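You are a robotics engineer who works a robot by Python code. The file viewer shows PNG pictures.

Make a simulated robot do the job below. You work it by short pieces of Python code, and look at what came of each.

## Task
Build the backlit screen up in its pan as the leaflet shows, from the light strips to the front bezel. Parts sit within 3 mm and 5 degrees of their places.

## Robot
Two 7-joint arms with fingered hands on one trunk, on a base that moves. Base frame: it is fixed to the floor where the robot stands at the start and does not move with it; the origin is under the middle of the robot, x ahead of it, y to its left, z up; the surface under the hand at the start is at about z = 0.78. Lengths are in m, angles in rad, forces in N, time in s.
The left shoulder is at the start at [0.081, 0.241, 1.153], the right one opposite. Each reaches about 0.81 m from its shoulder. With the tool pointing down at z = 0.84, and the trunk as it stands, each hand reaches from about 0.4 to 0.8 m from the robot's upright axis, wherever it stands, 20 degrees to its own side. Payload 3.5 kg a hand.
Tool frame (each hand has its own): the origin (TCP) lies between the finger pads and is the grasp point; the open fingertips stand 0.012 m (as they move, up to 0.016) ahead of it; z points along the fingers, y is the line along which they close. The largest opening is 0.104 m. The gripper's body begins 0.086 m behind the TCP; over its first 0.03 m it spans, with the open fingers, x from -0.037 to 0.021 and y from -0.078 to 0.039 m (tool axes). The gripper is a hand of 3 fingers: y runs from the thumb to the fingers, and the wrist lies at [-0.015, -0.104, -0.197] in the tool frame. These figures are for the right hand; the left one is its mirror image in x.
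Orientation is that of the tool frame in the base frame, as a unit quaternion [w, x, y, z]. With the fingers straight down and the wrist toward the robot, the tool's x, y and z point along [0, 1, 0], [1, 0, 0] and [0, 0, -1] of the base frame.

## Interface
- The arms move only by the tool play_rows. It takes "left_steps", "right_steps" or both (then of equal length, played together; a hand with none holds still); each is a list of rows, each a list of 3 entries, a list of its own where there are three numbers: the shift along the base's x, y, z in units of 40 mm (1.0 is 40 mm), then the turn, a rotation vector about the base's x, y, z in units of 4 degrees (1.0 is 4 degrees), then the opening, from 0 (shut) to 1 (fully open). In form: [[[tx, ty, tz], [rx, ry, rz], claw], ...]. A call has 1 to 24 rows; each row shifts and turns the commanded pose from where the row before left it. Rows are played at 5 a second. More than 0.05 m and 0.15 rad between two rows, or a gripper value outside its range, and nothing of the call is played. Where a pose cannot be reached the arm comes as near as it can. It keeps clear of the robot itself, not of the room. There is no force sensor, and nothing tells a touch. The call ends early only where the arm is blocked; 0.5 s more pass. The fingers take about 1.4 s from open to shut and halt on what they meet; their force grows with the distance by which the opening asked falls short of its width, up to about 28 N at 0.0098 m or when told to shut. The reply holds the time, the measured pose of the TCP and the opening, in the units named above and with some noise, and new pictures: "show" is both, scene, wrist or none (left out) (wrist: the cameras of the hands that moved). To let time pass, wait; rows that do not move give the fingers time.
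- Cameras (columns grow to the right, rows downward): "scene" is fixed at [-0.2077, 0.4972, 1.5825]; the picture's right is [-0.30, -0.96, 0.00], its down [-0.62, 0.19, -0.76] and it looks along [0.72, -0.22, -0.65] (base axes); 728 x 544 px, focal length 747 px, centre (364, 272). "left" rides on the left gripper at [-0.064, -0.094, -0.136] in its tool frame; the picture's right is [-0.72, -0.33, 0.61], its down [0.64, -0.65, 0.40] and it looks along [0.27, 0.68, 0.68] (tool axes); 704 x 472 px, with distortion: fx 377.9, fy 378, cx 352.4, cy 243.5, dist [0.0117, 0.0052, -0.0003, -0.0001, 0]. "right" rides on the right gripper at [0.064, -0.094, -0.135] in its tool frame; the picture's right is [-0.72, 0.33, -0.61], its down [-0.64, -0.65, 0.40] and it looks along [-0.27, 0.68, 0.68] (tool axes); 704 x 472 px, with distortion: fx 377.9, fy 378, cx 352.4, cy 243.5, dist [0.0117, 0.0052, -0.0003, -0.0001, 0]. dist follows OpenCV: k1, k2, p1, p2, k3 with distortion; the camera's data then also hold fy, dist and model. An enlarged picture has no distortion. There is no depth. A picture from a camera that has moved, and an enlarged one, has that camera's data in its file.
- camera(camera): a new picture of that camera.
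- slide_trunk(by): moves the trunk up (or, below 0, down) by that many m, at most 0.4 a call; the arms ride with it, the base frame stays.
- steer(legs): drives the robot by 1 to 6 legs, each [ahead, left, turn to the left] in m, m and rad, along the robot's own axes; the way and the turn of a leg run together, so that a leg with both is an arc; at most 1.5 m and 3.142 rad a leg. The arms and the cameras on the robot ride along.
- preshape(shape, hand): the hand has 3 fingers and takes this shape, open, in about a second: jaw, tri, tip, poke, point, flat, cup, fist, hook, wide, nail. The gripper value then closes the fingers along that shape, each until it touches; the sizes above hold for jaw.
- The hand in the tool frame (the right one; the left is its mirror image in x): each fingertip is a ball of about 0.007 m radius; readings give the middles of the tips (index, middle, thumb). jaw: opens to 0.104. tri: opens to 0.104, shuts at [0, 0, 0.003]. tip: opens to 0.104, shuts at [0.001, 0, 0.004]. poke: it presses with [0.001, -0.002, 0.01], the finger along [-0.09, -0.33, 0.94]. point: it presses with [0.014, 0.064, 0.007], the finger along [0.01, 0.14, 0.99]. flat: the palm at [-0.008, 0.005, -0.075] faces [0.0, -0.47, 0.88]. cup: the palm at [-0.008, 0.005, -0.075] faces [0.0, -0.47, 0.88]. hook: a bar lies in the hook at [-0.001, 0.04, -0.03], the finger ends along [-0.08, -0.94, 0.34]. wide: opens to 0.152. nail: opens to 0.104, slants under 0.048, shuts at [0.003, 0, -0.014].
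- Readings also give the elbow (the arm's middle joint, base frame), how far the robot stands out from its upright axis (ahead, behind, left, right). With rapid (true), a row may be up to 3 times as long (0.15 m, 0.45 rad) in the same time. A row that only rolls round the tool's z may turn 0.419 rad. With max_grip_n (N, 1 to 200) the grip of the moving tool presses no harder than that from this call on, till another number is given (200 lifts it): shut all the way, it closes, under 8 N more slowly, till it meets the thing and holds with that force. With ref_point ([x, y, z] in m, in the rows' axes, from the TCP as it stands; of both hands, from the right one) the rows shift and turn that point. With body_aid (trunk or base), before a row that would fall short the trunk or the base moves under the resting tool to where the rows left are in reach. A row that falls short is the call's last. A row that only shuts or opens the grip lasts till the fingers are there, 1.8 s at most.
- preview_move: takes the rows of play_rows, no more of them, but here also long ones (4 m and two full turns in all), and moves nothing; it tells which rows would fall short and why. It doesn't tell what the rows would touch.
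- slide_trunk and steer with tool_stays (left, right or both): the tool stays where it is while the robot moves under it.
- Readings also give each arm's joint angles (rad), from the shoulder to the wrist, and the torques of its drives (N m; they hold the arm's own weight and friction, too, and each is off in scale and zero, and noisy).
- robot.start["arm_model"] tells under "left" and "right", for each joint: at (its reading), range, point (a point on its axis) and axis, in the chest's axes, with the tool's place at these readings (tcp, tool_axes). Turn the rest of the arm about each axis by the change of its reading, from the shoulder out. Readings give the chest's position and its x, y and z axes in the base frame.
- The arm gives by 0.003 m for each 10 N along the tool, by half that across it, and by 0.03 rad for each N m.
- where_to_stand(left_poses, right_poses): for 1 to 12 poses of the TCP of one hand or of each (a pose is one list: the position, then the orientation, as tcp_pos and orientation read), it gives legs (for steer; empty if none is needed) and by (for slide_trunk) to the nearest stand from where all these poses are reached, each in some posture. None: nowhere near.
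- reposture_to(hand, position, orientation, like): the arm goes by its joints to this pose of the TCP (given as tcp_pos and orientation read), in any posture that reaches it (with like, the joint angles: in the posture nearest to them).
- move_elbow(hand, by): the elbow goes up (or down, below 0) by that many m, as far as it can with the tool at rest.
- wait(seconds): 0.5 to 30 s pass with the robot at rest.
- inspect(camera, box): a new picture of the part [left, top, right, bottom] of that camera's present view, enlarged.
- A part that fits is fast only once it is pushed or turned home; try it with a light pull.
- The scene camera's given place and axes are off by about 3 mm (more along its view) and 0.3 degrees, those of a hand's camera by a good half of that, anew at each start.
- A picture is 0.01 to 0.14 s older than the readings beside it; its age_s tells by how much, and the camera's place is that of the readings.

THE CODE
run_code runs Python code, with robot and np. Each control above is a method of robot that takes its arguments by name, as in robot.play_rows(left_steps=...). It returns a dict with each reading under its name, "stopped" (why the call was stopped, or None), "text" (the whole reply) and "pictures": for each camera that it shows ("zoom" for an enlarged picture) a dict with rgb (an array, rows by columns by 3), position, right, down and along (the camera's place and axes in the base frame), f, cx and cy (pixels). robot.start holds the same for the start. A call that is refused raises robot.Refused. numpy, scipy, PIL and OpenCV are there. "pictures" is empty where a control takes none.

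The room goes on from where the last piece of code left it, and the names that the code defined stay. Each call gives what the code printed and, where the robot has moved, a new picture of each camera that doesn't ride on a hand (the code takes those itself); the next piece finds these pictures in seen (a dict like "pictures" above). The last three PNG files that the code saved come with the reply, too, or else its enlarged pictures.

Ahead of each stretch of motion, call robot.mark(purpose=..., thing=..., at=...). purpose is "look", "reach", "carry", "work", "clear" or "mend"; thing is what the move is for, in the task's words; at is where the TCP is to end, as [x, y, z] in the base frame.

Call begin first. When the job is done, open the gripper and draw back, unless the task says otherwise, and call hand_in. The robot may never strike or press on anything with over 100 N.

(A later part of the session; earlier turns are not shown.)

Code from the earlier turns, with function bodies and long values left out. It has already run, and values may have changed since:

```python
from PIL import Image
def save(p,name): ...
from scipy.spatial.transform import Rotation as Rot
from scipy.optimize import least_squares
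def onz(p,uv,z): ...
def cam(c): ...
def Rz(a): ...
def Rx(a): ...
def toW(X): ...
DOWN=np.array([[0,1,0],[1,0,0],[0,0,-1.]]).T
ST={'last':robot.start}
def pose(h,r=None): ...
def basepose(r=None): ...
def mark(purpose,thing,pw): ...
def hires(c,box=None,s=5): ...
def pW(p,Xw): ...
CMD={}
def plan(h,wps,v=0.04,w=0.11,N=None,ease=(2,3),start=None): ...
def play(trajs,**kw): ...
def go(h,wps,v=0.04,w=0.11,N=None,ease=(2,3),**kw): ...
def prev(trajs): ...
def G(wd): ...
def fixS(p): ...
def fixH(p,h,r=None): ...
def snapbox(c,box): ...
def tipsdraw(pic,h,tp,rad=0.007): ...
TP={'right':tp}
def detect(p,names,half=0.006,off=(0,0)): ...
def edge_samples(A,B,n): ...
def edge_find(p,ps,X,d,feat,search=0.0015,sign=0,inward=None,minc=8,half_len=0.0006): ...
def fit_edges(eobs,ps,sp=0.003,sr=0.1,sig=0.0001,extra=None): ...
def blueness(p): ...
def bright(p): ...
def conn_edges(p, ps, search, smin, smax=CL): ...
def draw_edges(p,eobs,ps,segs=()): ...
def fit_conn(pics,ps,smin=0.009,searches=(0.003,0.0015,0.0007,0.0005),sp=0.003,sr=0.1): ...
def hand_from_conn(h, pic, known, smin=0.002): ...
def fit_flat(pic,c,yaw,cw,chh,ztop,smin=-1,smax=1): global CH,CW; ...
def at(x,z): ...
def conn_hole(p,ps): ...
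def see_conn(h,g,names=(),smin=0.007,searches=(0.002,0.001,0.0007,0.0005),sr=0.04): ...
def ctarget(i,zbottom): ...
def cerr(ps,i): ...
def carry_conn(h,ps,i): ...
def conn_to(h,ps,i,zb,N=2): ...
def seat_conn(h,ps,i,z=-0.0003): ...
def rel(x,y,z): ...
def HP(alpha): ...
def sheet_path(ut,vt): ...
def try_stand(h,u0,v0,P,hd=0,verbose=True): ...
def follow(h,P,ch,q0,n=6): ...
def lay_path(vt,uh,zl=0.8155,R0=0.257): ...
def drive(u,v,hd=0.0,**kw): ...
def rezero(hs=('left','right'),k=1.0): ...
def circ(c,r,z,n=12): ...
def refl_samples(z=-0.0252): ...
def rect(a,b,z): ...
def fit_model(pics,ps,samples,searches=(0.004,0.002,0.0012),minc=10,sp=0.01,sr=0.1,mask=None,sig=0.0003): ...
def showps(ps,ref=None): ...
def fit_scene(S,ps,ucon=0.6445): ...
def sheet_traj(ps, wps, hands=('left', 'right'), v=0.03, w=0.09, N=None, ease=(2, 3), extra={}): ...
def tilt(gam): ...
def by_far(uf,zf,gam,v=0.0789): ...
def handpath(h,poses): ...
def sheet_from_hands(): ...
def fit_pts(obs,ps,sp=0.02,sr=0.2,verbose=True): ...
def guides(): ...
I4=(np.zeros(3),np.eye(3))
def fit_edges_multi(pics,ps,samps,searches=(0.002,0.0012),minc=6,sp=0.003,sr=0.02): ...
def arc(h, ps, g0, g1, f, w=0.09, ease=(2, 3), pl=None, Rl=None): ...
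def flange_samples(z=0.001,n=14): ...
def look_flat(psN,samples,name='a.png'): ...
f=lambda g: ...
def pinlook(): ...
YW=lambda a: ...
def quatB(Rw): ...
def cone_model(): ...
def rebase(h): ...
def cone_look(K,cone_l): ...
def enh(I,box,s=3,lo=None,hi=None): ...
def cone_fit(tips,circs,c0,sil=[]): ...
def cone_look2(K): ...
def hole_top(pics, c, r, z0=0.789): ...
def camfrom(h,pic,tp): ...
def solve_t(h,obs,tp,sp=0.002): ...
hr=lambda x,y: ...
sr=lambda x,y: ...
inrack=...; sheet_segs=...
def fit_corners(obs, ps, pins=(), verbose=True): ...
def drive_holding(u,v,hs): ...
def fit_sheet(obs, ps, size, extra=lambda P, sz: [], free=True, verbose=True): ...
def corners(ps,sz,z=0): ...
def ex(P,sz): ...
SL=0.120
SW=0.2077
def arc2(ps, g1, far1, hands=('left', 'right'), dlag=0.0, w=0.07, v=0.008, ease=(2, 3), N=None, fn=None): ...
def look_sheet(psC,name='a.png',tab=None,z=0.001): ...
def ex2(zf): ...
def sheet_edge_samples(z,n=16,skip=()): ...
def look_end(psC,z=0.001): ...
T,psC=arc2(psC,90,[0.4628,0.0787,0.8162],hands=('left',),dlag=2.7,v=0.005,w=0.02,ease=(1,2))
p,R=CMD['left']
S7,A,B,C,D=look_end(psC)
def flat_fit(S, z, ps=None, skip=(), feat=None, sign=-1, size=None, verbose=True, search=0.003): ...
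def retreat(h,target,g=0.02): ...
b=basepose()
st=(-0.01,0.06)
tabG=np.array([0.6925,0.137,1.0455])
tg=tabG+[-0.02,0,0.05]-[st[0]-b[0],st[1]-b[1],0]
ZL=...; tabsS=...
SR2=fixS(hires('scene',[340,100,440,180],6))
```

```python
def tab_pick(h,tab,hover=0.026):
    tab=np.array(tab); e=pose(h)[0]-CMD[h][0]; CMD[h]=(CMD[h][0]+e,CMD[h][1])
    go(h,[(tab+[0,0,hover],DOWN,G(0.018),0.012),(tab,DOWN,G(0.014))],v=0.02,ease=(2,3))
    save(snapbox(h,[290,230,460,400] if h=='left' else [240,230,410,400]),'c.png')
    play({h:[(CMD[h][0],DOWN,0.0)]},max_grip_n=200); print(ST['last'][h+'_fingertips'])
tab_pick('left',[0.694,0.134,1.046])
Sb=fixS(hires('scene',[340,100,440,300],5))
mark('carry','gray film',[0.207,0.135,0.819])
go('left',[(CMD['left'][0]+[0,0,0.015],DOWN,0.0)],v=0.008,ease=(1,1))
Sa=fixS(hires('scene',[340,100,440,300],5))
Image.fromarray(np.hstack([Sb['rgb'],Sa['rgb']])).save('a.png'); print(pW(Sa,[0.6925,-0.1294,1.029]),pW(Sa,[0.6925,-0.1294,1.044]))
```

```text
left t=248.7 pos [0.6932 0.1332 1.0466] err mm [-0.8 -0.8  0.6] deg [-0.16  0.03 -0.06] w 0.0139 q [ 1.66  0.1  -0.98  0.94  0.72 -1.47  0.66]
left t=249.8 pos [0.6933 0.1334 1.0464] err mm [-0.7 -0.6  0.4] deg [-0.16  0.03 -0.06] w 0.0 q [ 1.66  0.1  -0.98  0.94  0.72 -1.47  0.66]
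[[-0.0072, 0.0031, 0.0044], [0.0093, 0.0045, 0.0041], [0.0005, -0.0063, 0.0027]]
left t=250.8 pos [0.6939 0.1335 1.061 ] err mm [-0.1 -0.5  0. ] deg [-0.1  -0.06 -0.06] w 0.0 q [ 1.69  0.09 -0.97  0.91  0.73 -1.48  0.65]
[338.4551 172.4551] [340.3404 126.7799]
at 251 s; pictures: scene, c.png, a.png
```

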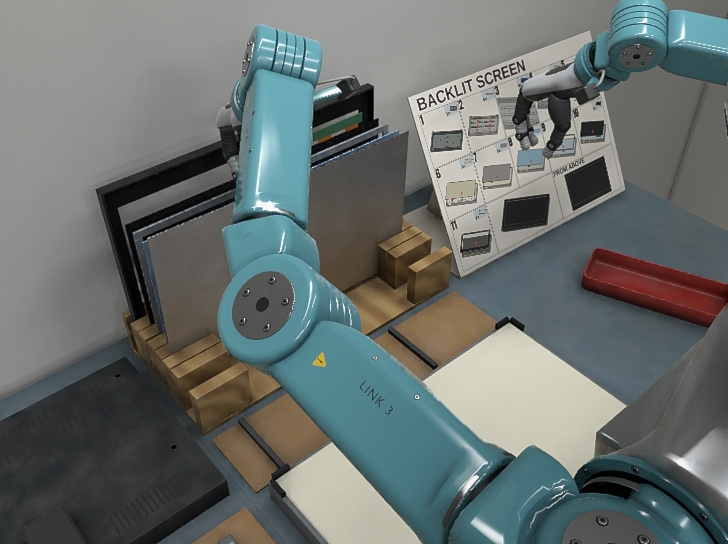

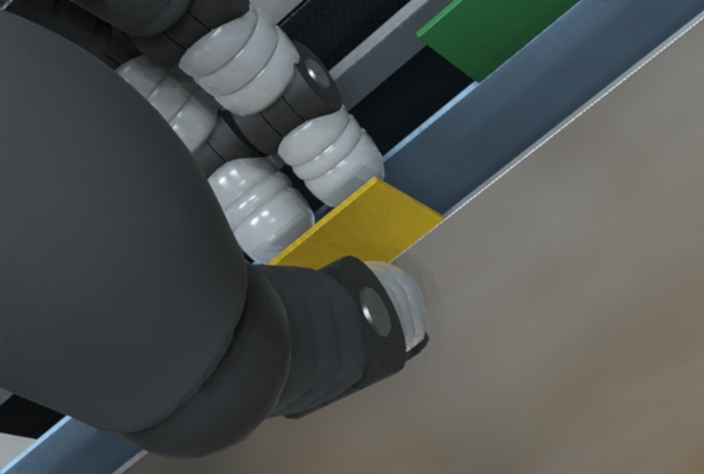

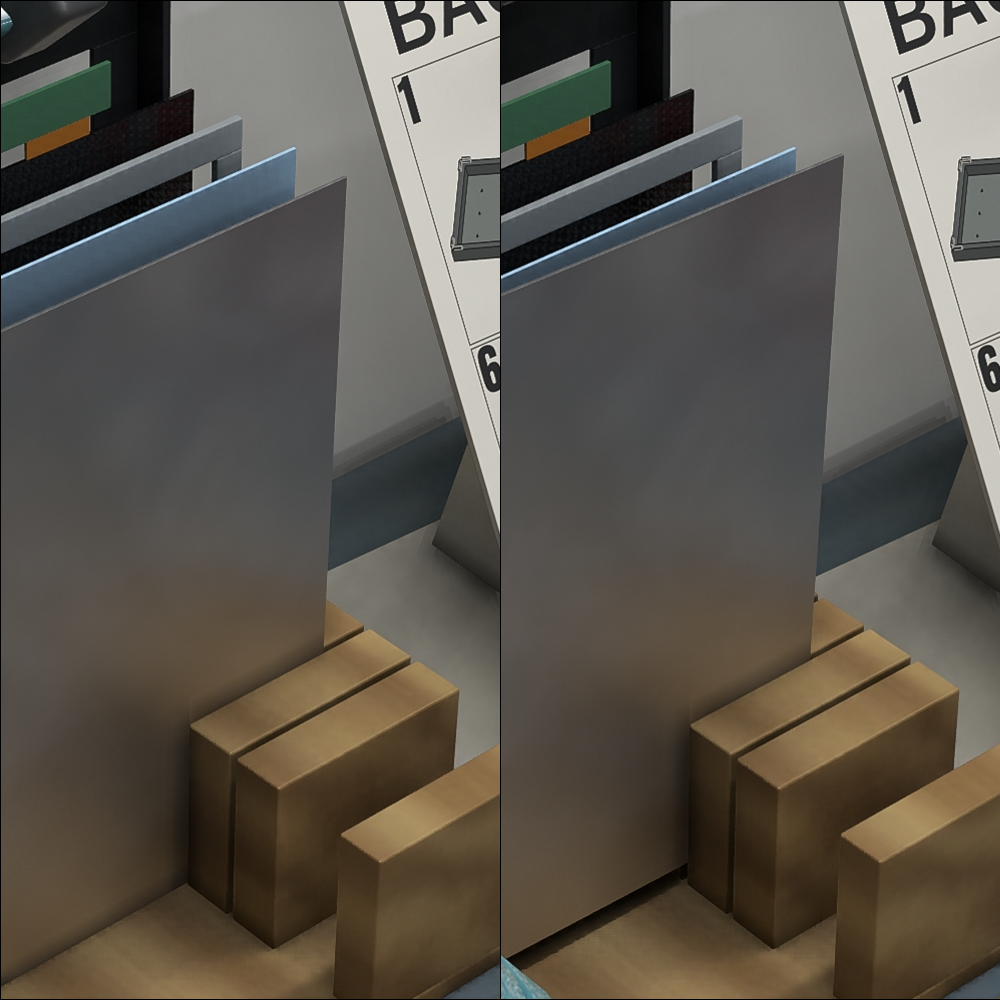

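```python
go('left',[(CMD['left'][0]+[0,0,0.012],HP(2),0.0,0.0),(CMD['left'][0]+[0,0,0.03],HP(2),0.0)],v=0.01,ease=(1,1))
Sa2=fixS(hires('scene',[340,100,440,300],5)); Sl=fixS(hires('scene',[120,190,220,390],5))
Image.fromarray(np.hstack([Sa['rgb'],Sa2['rgb'],Sl['rgb']])).save('a.png'); print(pW(Sa,[0.6925,-0.1294,1.074]),pW(Sl,[0.6925,0.286,1.074]))
```

```text
left t=252.3 pos [0.693  0.1344 1.0926] err mm [-1.   0.4  1.6] deg [-0.13  0.12 -0.12] w 0.0 q [ 1.74  0.08 -0.95  0.9   0.72 -1.51  0.64]
[344.2151  32.9115] [115.1224 149.0343]
at 252 s; pictures: scene, a.png
```

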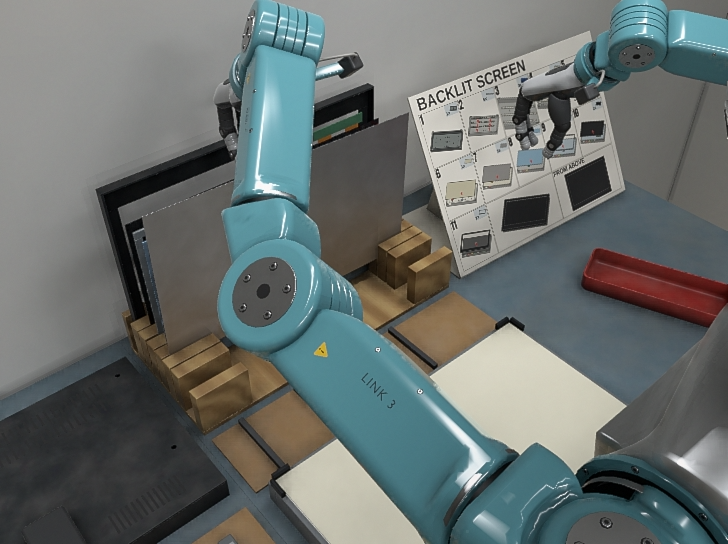

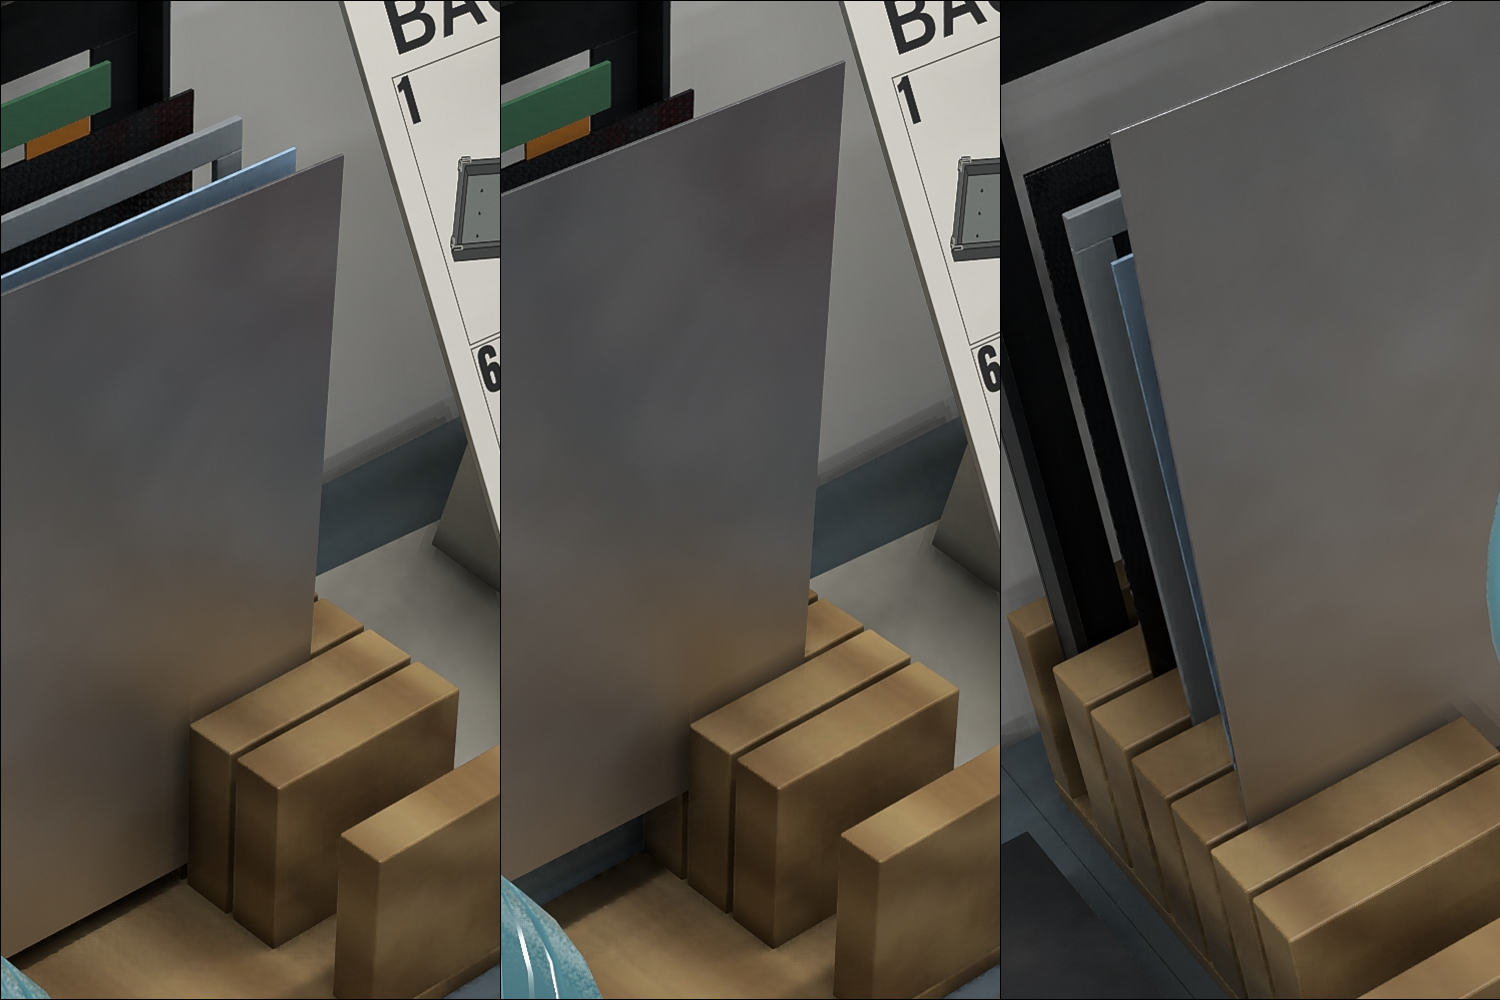

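```python
Rl=Rx(np.radians(-1.7))@HP(2)
go('left',[(CMD['left'][0]+[0,0,0.04],Rl,0.0)],v=0.015,ease=(1,2))
S6=fixS(hires('scene',[90,60,470,400],3)); ps0=inrack(0.693); ps0=(ps0[0]+[0,0,0.086],ps0[1])
Image.fromarray(draw_edges(S6,[],ps0,sheet_segs(tabsS['gray']))).save('a.png')
ZL=fixH(hires('left',[300,100,704,472],2),'left'); Image.fromarray(draw_edges(ZL,[],ps0,sheet_segs(tabsS['gray']))).save('b.png')
```

```text
left t=253.8 pos [0.6922 0.1331 1.1319] err mm [-1.8 -0.9  0.9] deg [-0.09  0.13 -0.09] w 0.0 q [ 1.82  0.05 -0.91  0.82  0.75 -1.52  0.59]
at 254 s; pictures: scene, a.png, b.png
```

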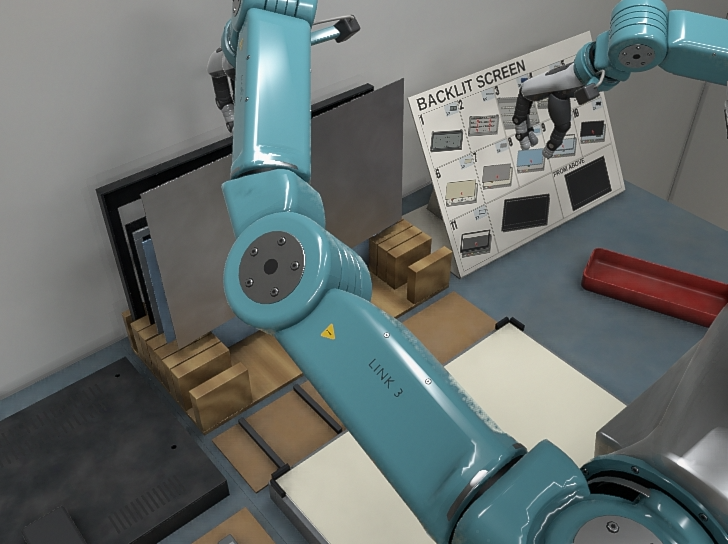

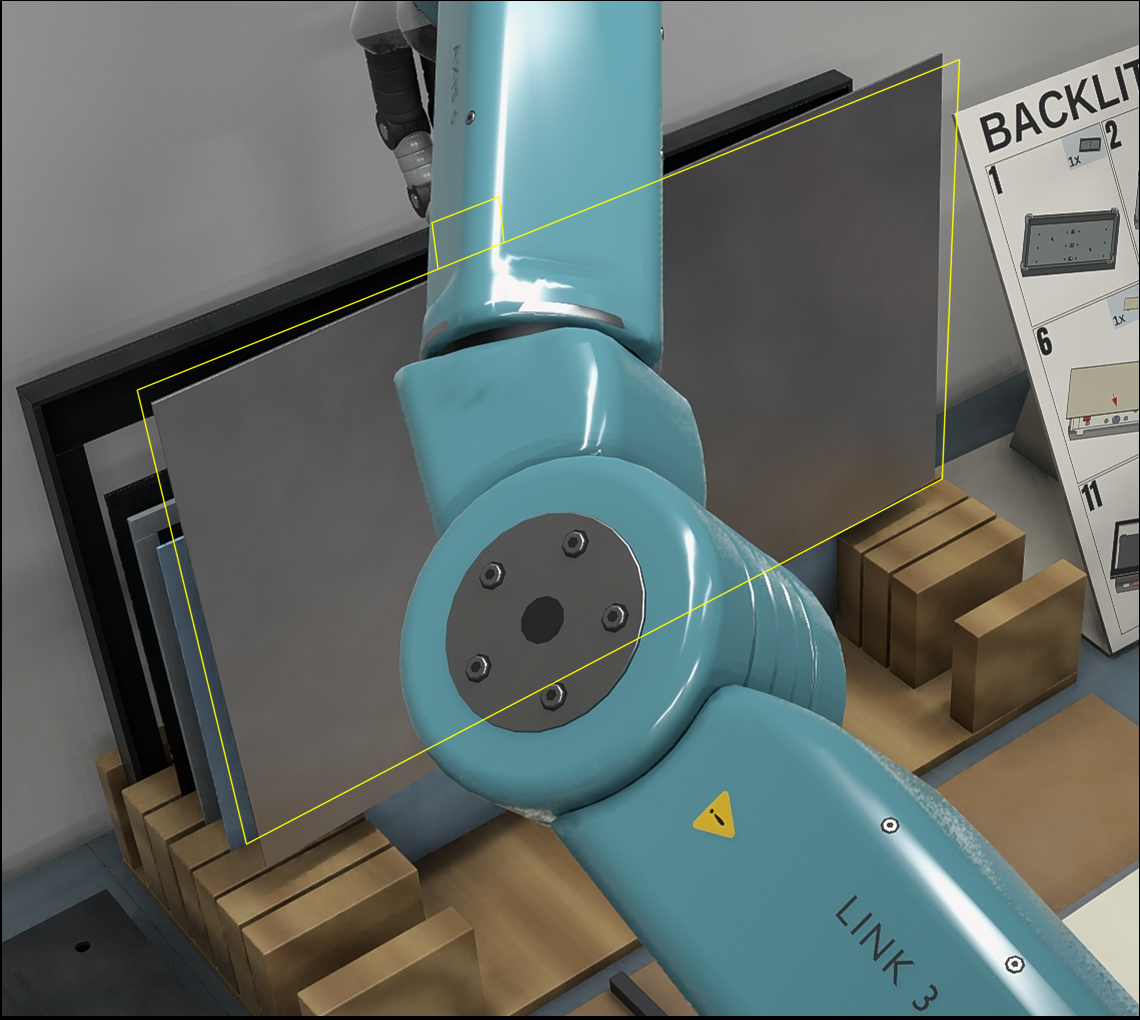

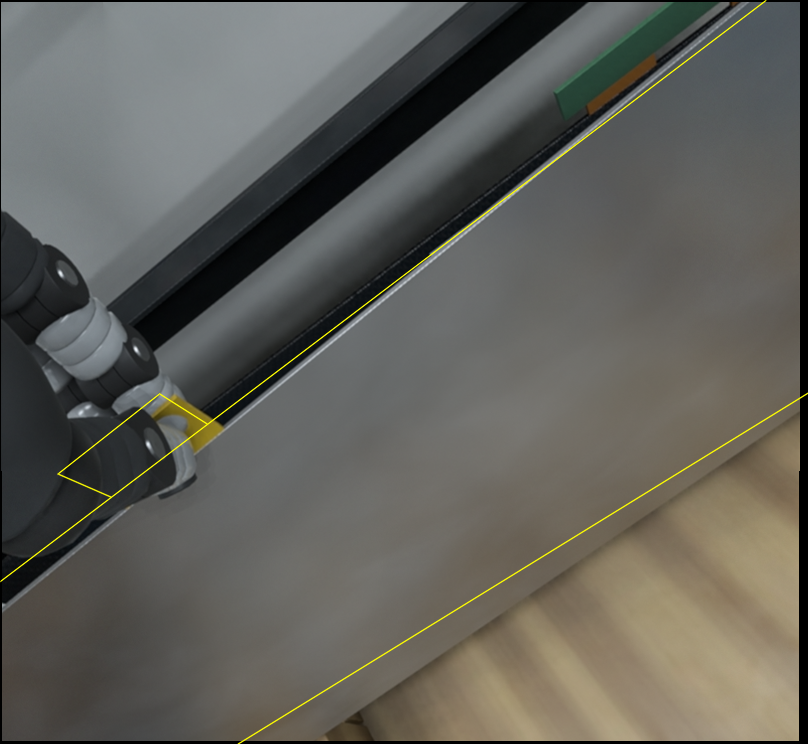

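```python
def exh(h,xy,sg=0.0012):
    def ex(P,sz):
        t,R=P; l=R.T@(pose(h)[0]-t); return [(l[2]-0.001)/sg,(l[0]-xy[0])/sg,(l[1]-xy[1])/(2*sg)]
    return ex
gG=(-0.1374,0.057)
ps6,sz=fit_sheet([(S6,(-1,1,0),(152,402)),(S6,(-1,-1,0),(941,54)),(S6,(1,1,0),(267,866)),(S6,(1,-1,0),(934,481))],ps0,(SL,SW),exh('left',gG),free=True); corners(ps6,sz)
print(ps6[1].T@(pose('left')[0]-ps6[0]),ST['last']['left_fingertips'])
```

```text
res sigma [-0.2 -0.8  0.2  0.7  0.1  0.6  0.  -0.9  0.2 -0.9 -1.1] size [0.1209 0.2066]
   farL [0.677  0.2852 0.8727]
   farR [ 0.697  -0.1275  0.8723]
   nearL [0.6831 0.2852 1.1145]
   nearR [ 0.7031 -0.1275  1.1141]
   tilt YXZ [91.45 -2.78 -0.01]
[-0.1385  0.0543  0.0012] [[-0.0058, 0.0032, 0.0042], [0.0085, 0.0029, 0.0039], [-0.0008, -0.0068, 0.0035]]
at 254 s; pictures: none, as the robot has not moved
```

```python
ps6,sz=fit_sheet([(S6,(-1,1,0),(152,402)),(S6,(-1,-1,0),(941,54)),(S6,(1,1,0),(267,866)),(S6,(1,-1,0),(934,481))],ps0,(SL,SW),exh('left',gG),free=False); corners(ps6,sz)
def hold(h,ps): return (ps[1].T@(CMD[h][0]-ps[0]),ps[1].T@CMD[h][1])
def sheet_from(h,H): R=CMD[h][1]@H[1].T; return CMD[h][0]-R@H[0],R
HG=hold('left',ps6)
drive_holding(-0.30,basepose()[1],('left',))
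ps=sheet_from('left',HG); corners(ps,(SL,SW))
T,psC=sheet_traj(ps,[by_far(0.463,0.858,35)],hands=('left',),v=0.025,w=0.085)
o=prev(T); print(len(T['left']))
if 'every row' in o['text']:
    play(T)
    S7=fixS(hires('scene',[230,200,700,544],3)); Image.fromarray(draw_edges(S7,[],psC,sheet_segs(tabsS['gray']))).save('a.png')
    ZR=fixH(hires('right',[0,0,320,300],3),'right'); Image.fromarray(draw_edges(ZR,[],psC,rect(SL,SW,0))).save('b.png')
```

```text
res sigma [ 0.5 -1.4 -0.3  2.1 -0.9  1.7  0.9 -2.4 -0.3 -0.4 -0.7] size [0.12   0.2077]
   farL [0.6744 0.2865 0.8753]
   farR [ 0.6974 -0.1282  0.8723]
   nearL [0.6824 0.2852 1.1151]
   nearR [ 0.7055 -0.1295  1.1121]
   tilt YXZ [91.91 -3.19  0.31]
base [-0.3046  0.058   0.0005] t 256.1
left [0.3985 0.1373 1.1309] meas-cmd mm [ 1.3  1.8 -0.1] [-0.19  0.07 -0.07]
right [ 0.2663 -0.2592  1.0208] meas-cmd mm [4.2 1.8 0.2] [-0.11 -0.08  0.05]
common shift mm [3.2 2.7 0. ]
   farL [0.3795 0.29   0.8753]
   farR [ 0.4042 -0.1246  0.8723]
   nearL [0.3875 0.2888 1.1151]
   nearR [ 0.4123 -0.1259  1.1121]
   tilt YXZ [91.91 -3.42  0.3 ]
every row is in reach
left fingertips at the last pose, as now bent (base frame): [[0.246, 0.245, 1.07], [0.239, 0.261, 1.07], [0.236, 0.247, 1.066]]
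11
left t=258.6 pos [0.3153 0.1356 1.0703] err mm [-2.4  0.5  0.2] deg [-0.01 -0.12 -0.09] w 0.0 q [ 1.34  0.48 -1.1   2.01  0.1  -1.46  1.13]
at 259 s; pictures: scene, a.png, b.png
```

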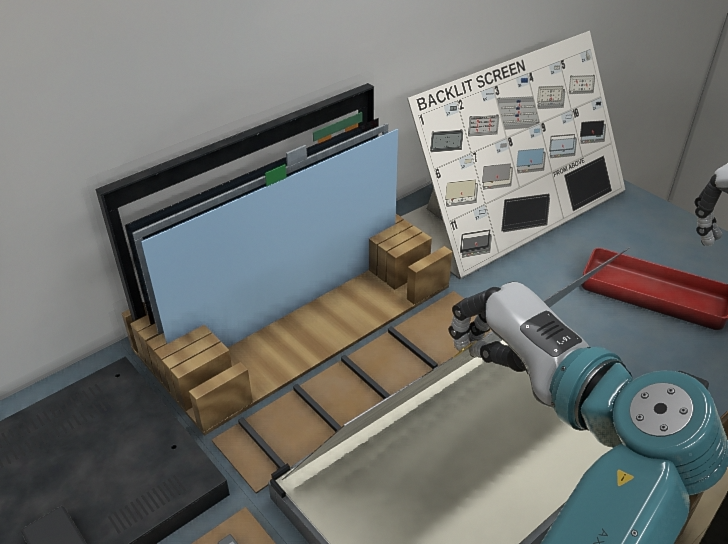

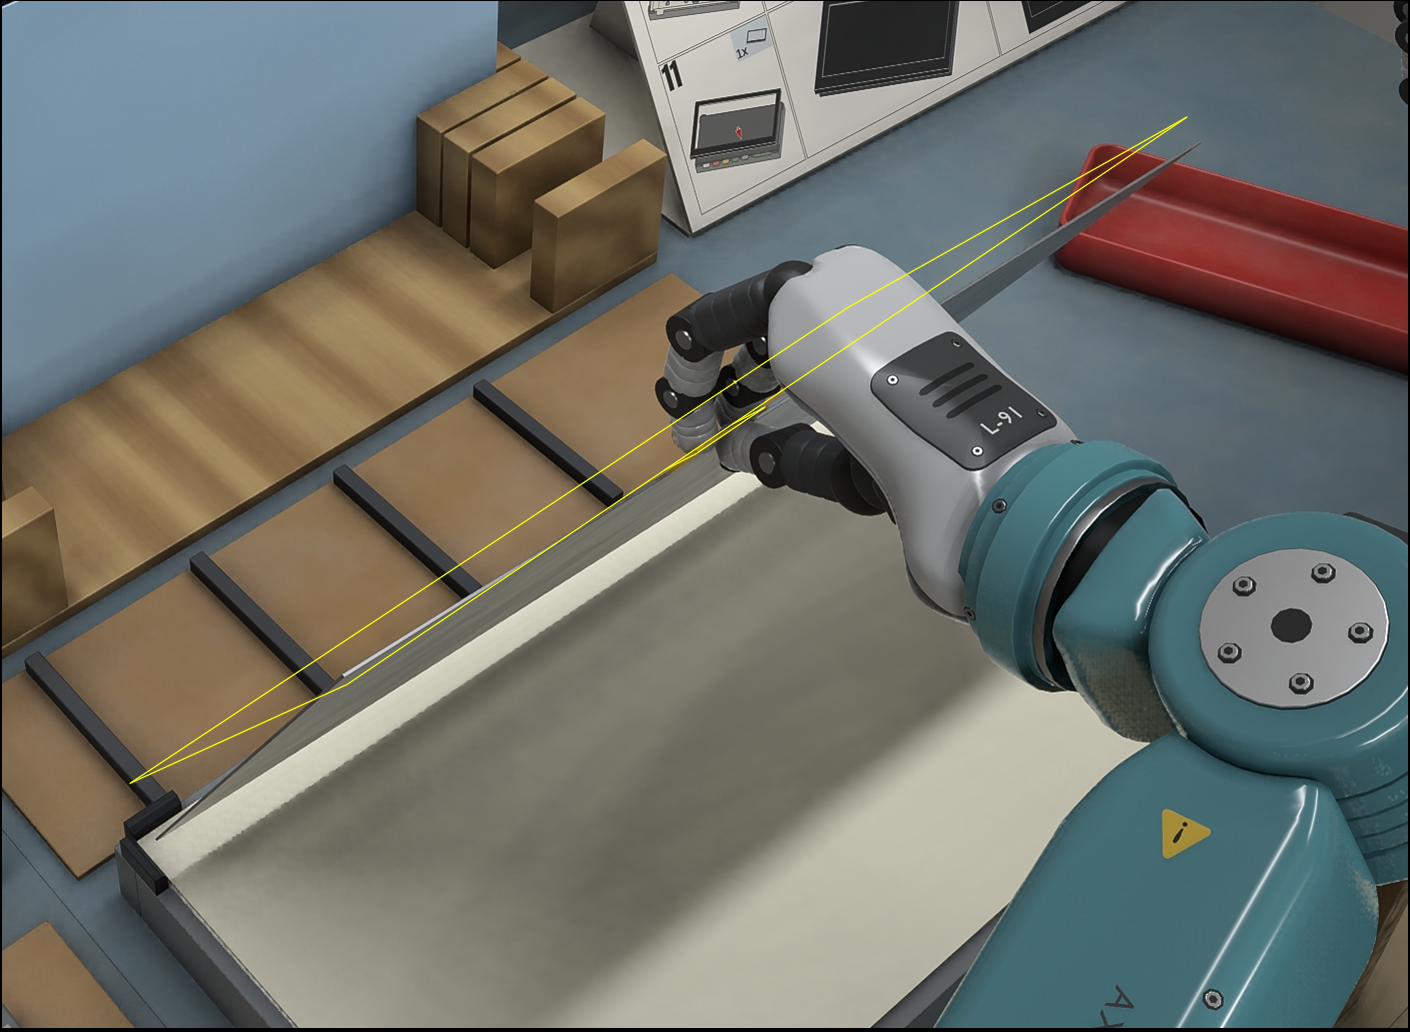

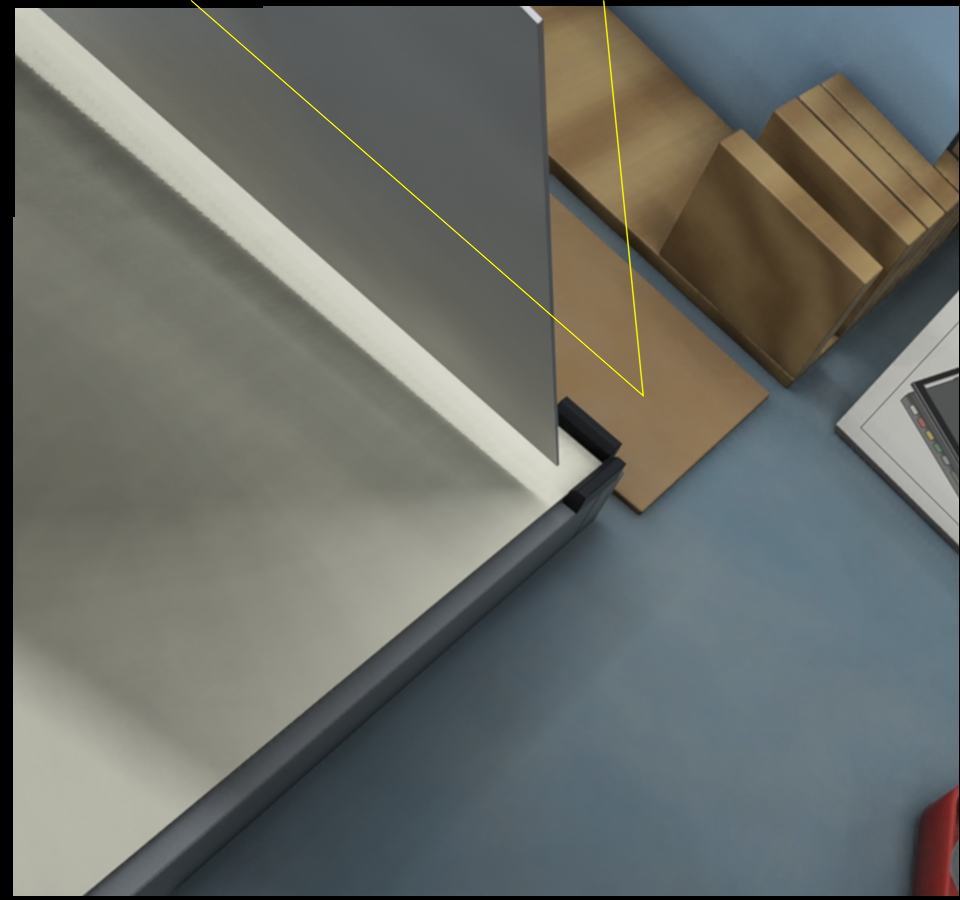

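```python
ps7,sz=fit_sheet([(S7,(1,1,0),(157,839)),(S7,(-1,1,0),(343,677)),(S7,(-1,-1,0),(1199,143)),(ZR,(1,-1,0),(558,464)),(ZR,(-1,-1,0),(541,22))],psC,(SL,SW),exh('left',(-0.1375,0.056),0.0015),free=False); corners(ps7,sz)
print(ps7[1].T@(pose('left')[0]-ps7[0]),ST['last']['left_fingertips'])
print('sag',np.degrees(Rot.from_matrix(psC[1].T@ps7[1]).as_rotvec()))
```

```text
res sigma [-1.6  0.5  0.3  0.3  0.2 -2.   0.3  0.9 -0.9  0.7  0.3  0.2 -0. ] size [0.12   0.2077]
   farL [0.4416 0.2904 0.8483]
   farR [ 0.4331 -0.1248  0.8381]
   nearL [0.3255 0.2876 1.0583]
   nearR [ 0.317  -0.1276  1.0481]
   tilt YXZ [61.09  1.71  0.66]
[-0.1372  0.0559  0.0014] [[-0.0065, 0.0042, 0.0038], [0.011, 0.004, 0.0044], [0.0003, -0.0059, 0.002]]
sag [1.7466 6.0841 0.5703]
at 259 s; pictures: none, as the robot has not moved
```

```python
T,psC=sheet_traj(ps7,[by_far(0.4595,0.829,29)],hands=('left',),v=0.008,w=0.02,ease=(1,2))
play(T)
def look_steep(psC,z=0.0):
    S=fixS(hires('scene',[230,200,700,544],3)); Image.fromarray(draw_edges(S,[],psC,rect(SL,SW,z))).save('a.png')
    ZR=fixH(hires('right',[0,0,320,300],3),'right'); Image.fromarray(draw_edges(dict(ZR,rgb=draw_edges(ZR,[],I4,guides())),[],psC,rect(SL,SW,z))).save('b.png')
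    A=fixS(snapbox('scene',[255,445,335,505])); B=fixH(snapbox('right',[160,120,230,180]),'right')
    Image.fromarray(np.hstack([draw_edges(dict(X,rgb=draw_edges(X,[],I4,guides())),[],psC,rect(SL,SW,z))[:470] for X in (A,B)])).save('c.png'); return S,ZR,A,B
def guides():
    S=[]
    for uu,su in ((0.4645,-1),(0.2215,1)):
        for vv,sv in ((0.2888,-1),(-0.131,1)):
            for z in (0.8137,):
                S+=[((uu,vv,z),(uu+su*0.024,vv,z)),((uu,vv,z),(uu,vv+sv*0.024,z))]
    return S
S7,ZR,A,B=look_steep(psC)
```

```text
left t=260.1 pos [0.3374 0.1348 1.0555] err mm [-1.   0.6  1.1] deg [-0.1   0.2   0.12] w 0.0 q [ 1.31  0.45 -1.1   1.92  0.06 -1.39  1.15]
at 260 s; pictures: scene, a.png, b.png, c.png
```

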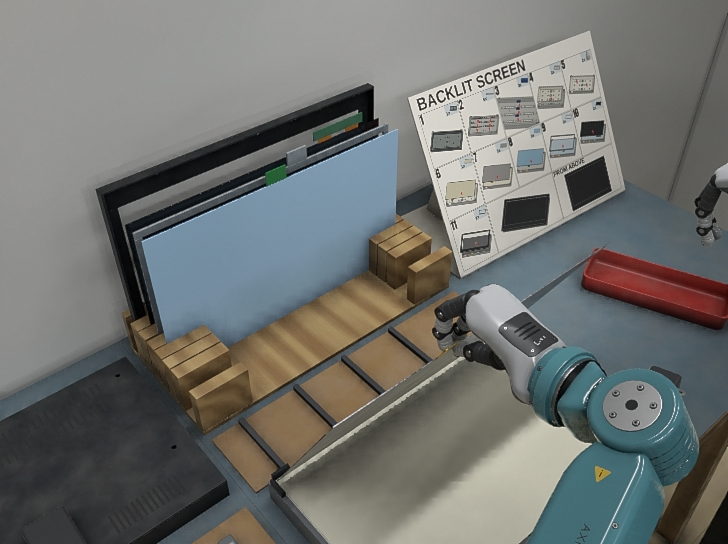

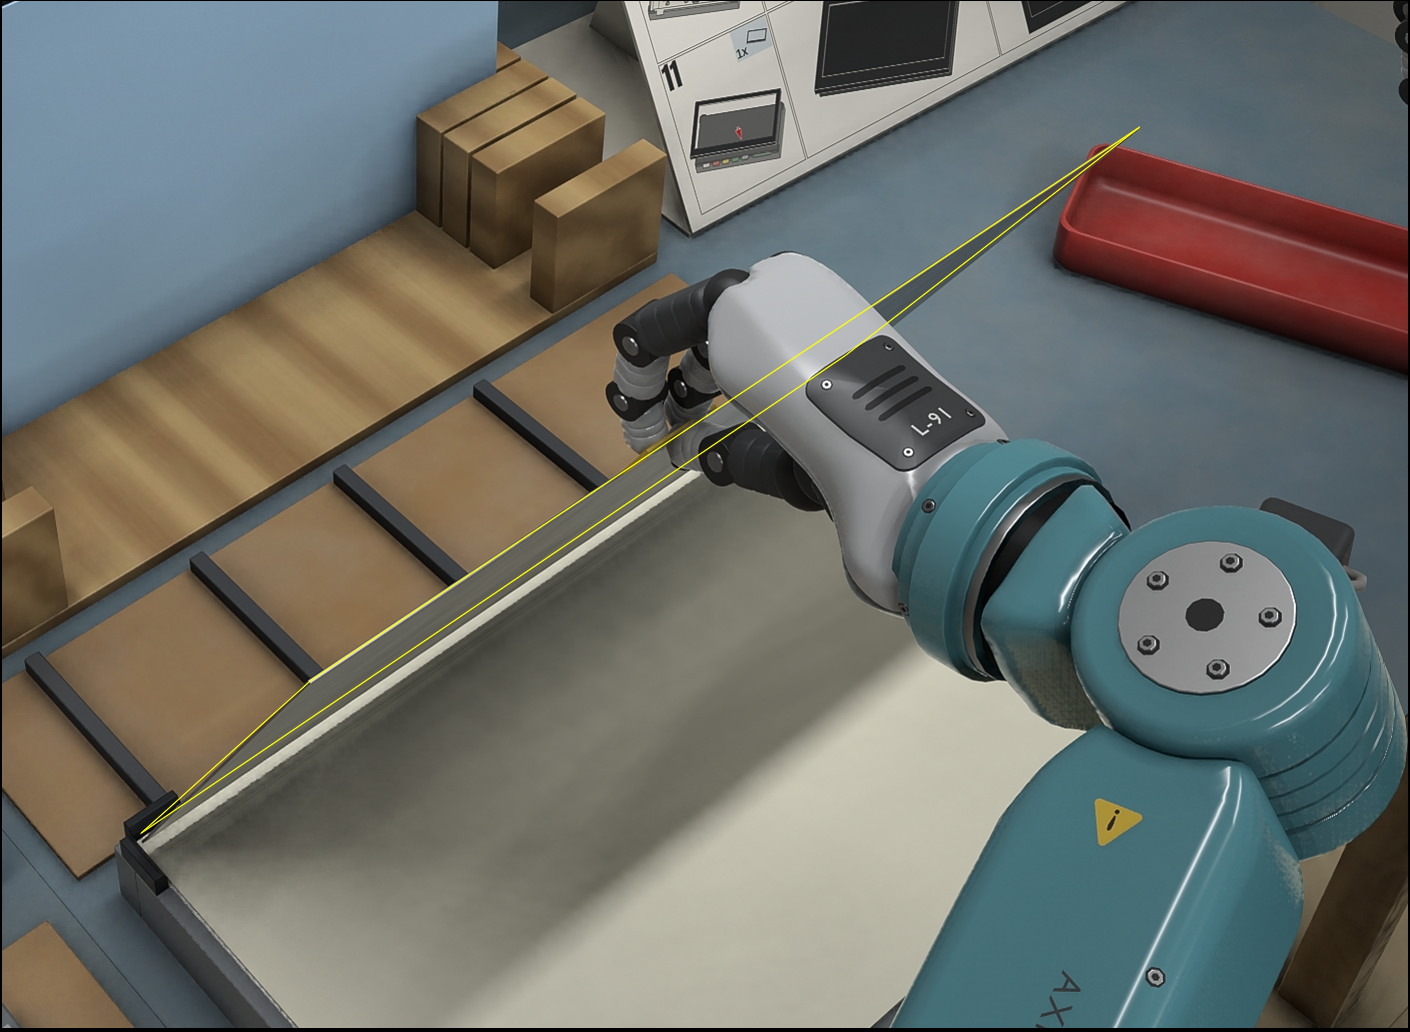

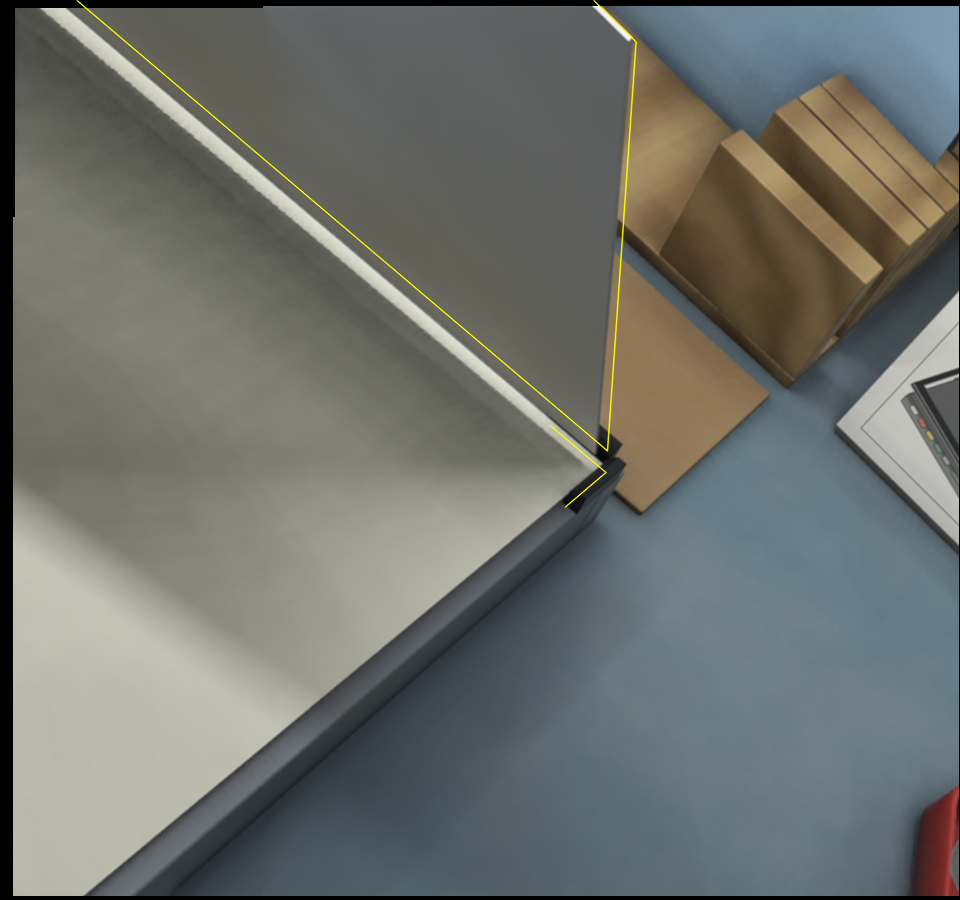

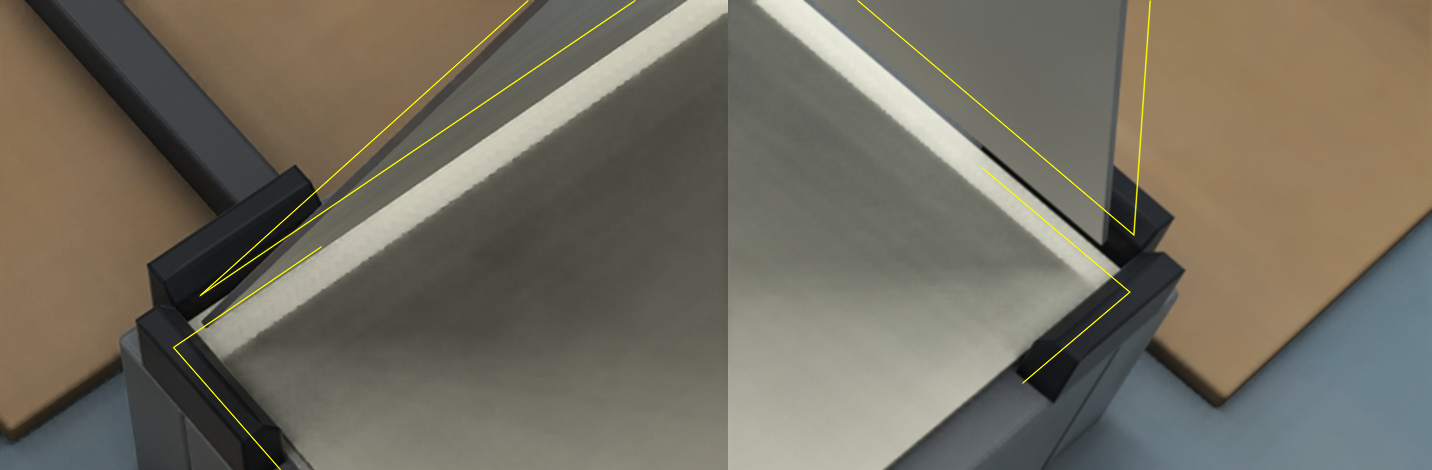

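```python
def trim(pics,ref,X,uv):
    d=(np.array(uv,float)-pW(ref,X))/ref['f']; print('trim mrad',np.round(d*1e3,1))
    return [dict(p,cx=p['cx']+d[0]*p['f'],cy=p['cy']+d[1]*p['f']) for p in pics]
LEG=np.array([0.4401,-0.1311,0.8137])
ZRt,Bt=trim([ZR,B],B,LEG,(1018-728,372))
ps7,sz=fit_sheet([(A,(1,1,0),(204,323)),(S7,(-1,1,0),(311,681)),(S7,(-1,-1,0),(1139,128)),(Bt,(1,-1,0),(1105-728,245)),(ZRt,(-1,-1,0),(630,40))],psC,(SL,SW),exh('left',(-0.1373,0.056),0.0015),free=False); corners(ps7,sz)
print(ps7[1].T@(pose('left')[0]-ps7[0]))
```

```text
trim mrad [-0.9 -4.3]
res sigma [ 2.8 -0.7 -0.9 -0.7 -0.6  1.5 -0.4 -1.7  0.1  0.1  1.3 -0.1 -0.1] size [0.12   0.2077]
   farL [0.4562 0.2874 0.8276]
   farR [ 0.4561 -0.128   0.8265]
   nearL [0.3429 0.2868 1.0391]
   nearR [ 0.3429 -0.1286  1.038 ]
   tilt YXZ [61.84  0.08  0.13]
[-0.1374  0.0557  0.003 ]
at 260 s; pictures: none, as the robot has not moved
```

```python
def chain(h,ps,steps):
    # steps: kwargs for arc2, played as one path
    keep=CMD[h]; tr=[]
    for kw in steps:
        T,ps=arc2(ps,hands=(h,),**kw); tr+=T[h]; CMD[h]=(tr[-1][0],tr[-1][1])
    CMD[h]=keep; return {h:tr},ps
def pitch(h): return np.degrees(np.arctan2(CMD[h][1][0,2],-CMD[h][1][2,2]))
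print(pitch('left'))
T,psC=chain('left',ps7,[dict(g1=29,far1=[0.460,0.0789,0.8175],N=3,ease=(1,1)),dict(g1=73,far1=[0.4618,0.0789,0.8176],dlag=pitch('left')+(73-28.2)-73,w=0.075,ease=(1,3))])
o=prev(T); print(len(T['left']))
if 'every row' in o['text']:
    play(T); print(pitch('left')); S7,A,B=look_sheet(psC,z=0.0005)
    ZR=fixH(hires('right',[0,60,300,440],3),'right'); Image.fromarray(draw_edges(ZR,[],psC,rect(SL,SW,0.0005))).save('c.png')
```

```text
38.9673941510121
every row is in reach
left fingertips at the last pose, as now bent (base frame): [[0.154, 0.205, 0.899], [0.148, 0.221, 0.899], [0.147, 0.209, 0.89]]
16
left t=263.6 pos [0.2163 0.1338 0.8984] err mm [-1.8 -0.3  2.7] deg [ 0.05  0.22 -0.1 ] w 0.0 q [ 0.8   0.52 -1.56  1.85 -1.31 -1.45  1.82]
73.04809367939478
at 264 s; pictures: scene, a.png, b.png, c.png
```

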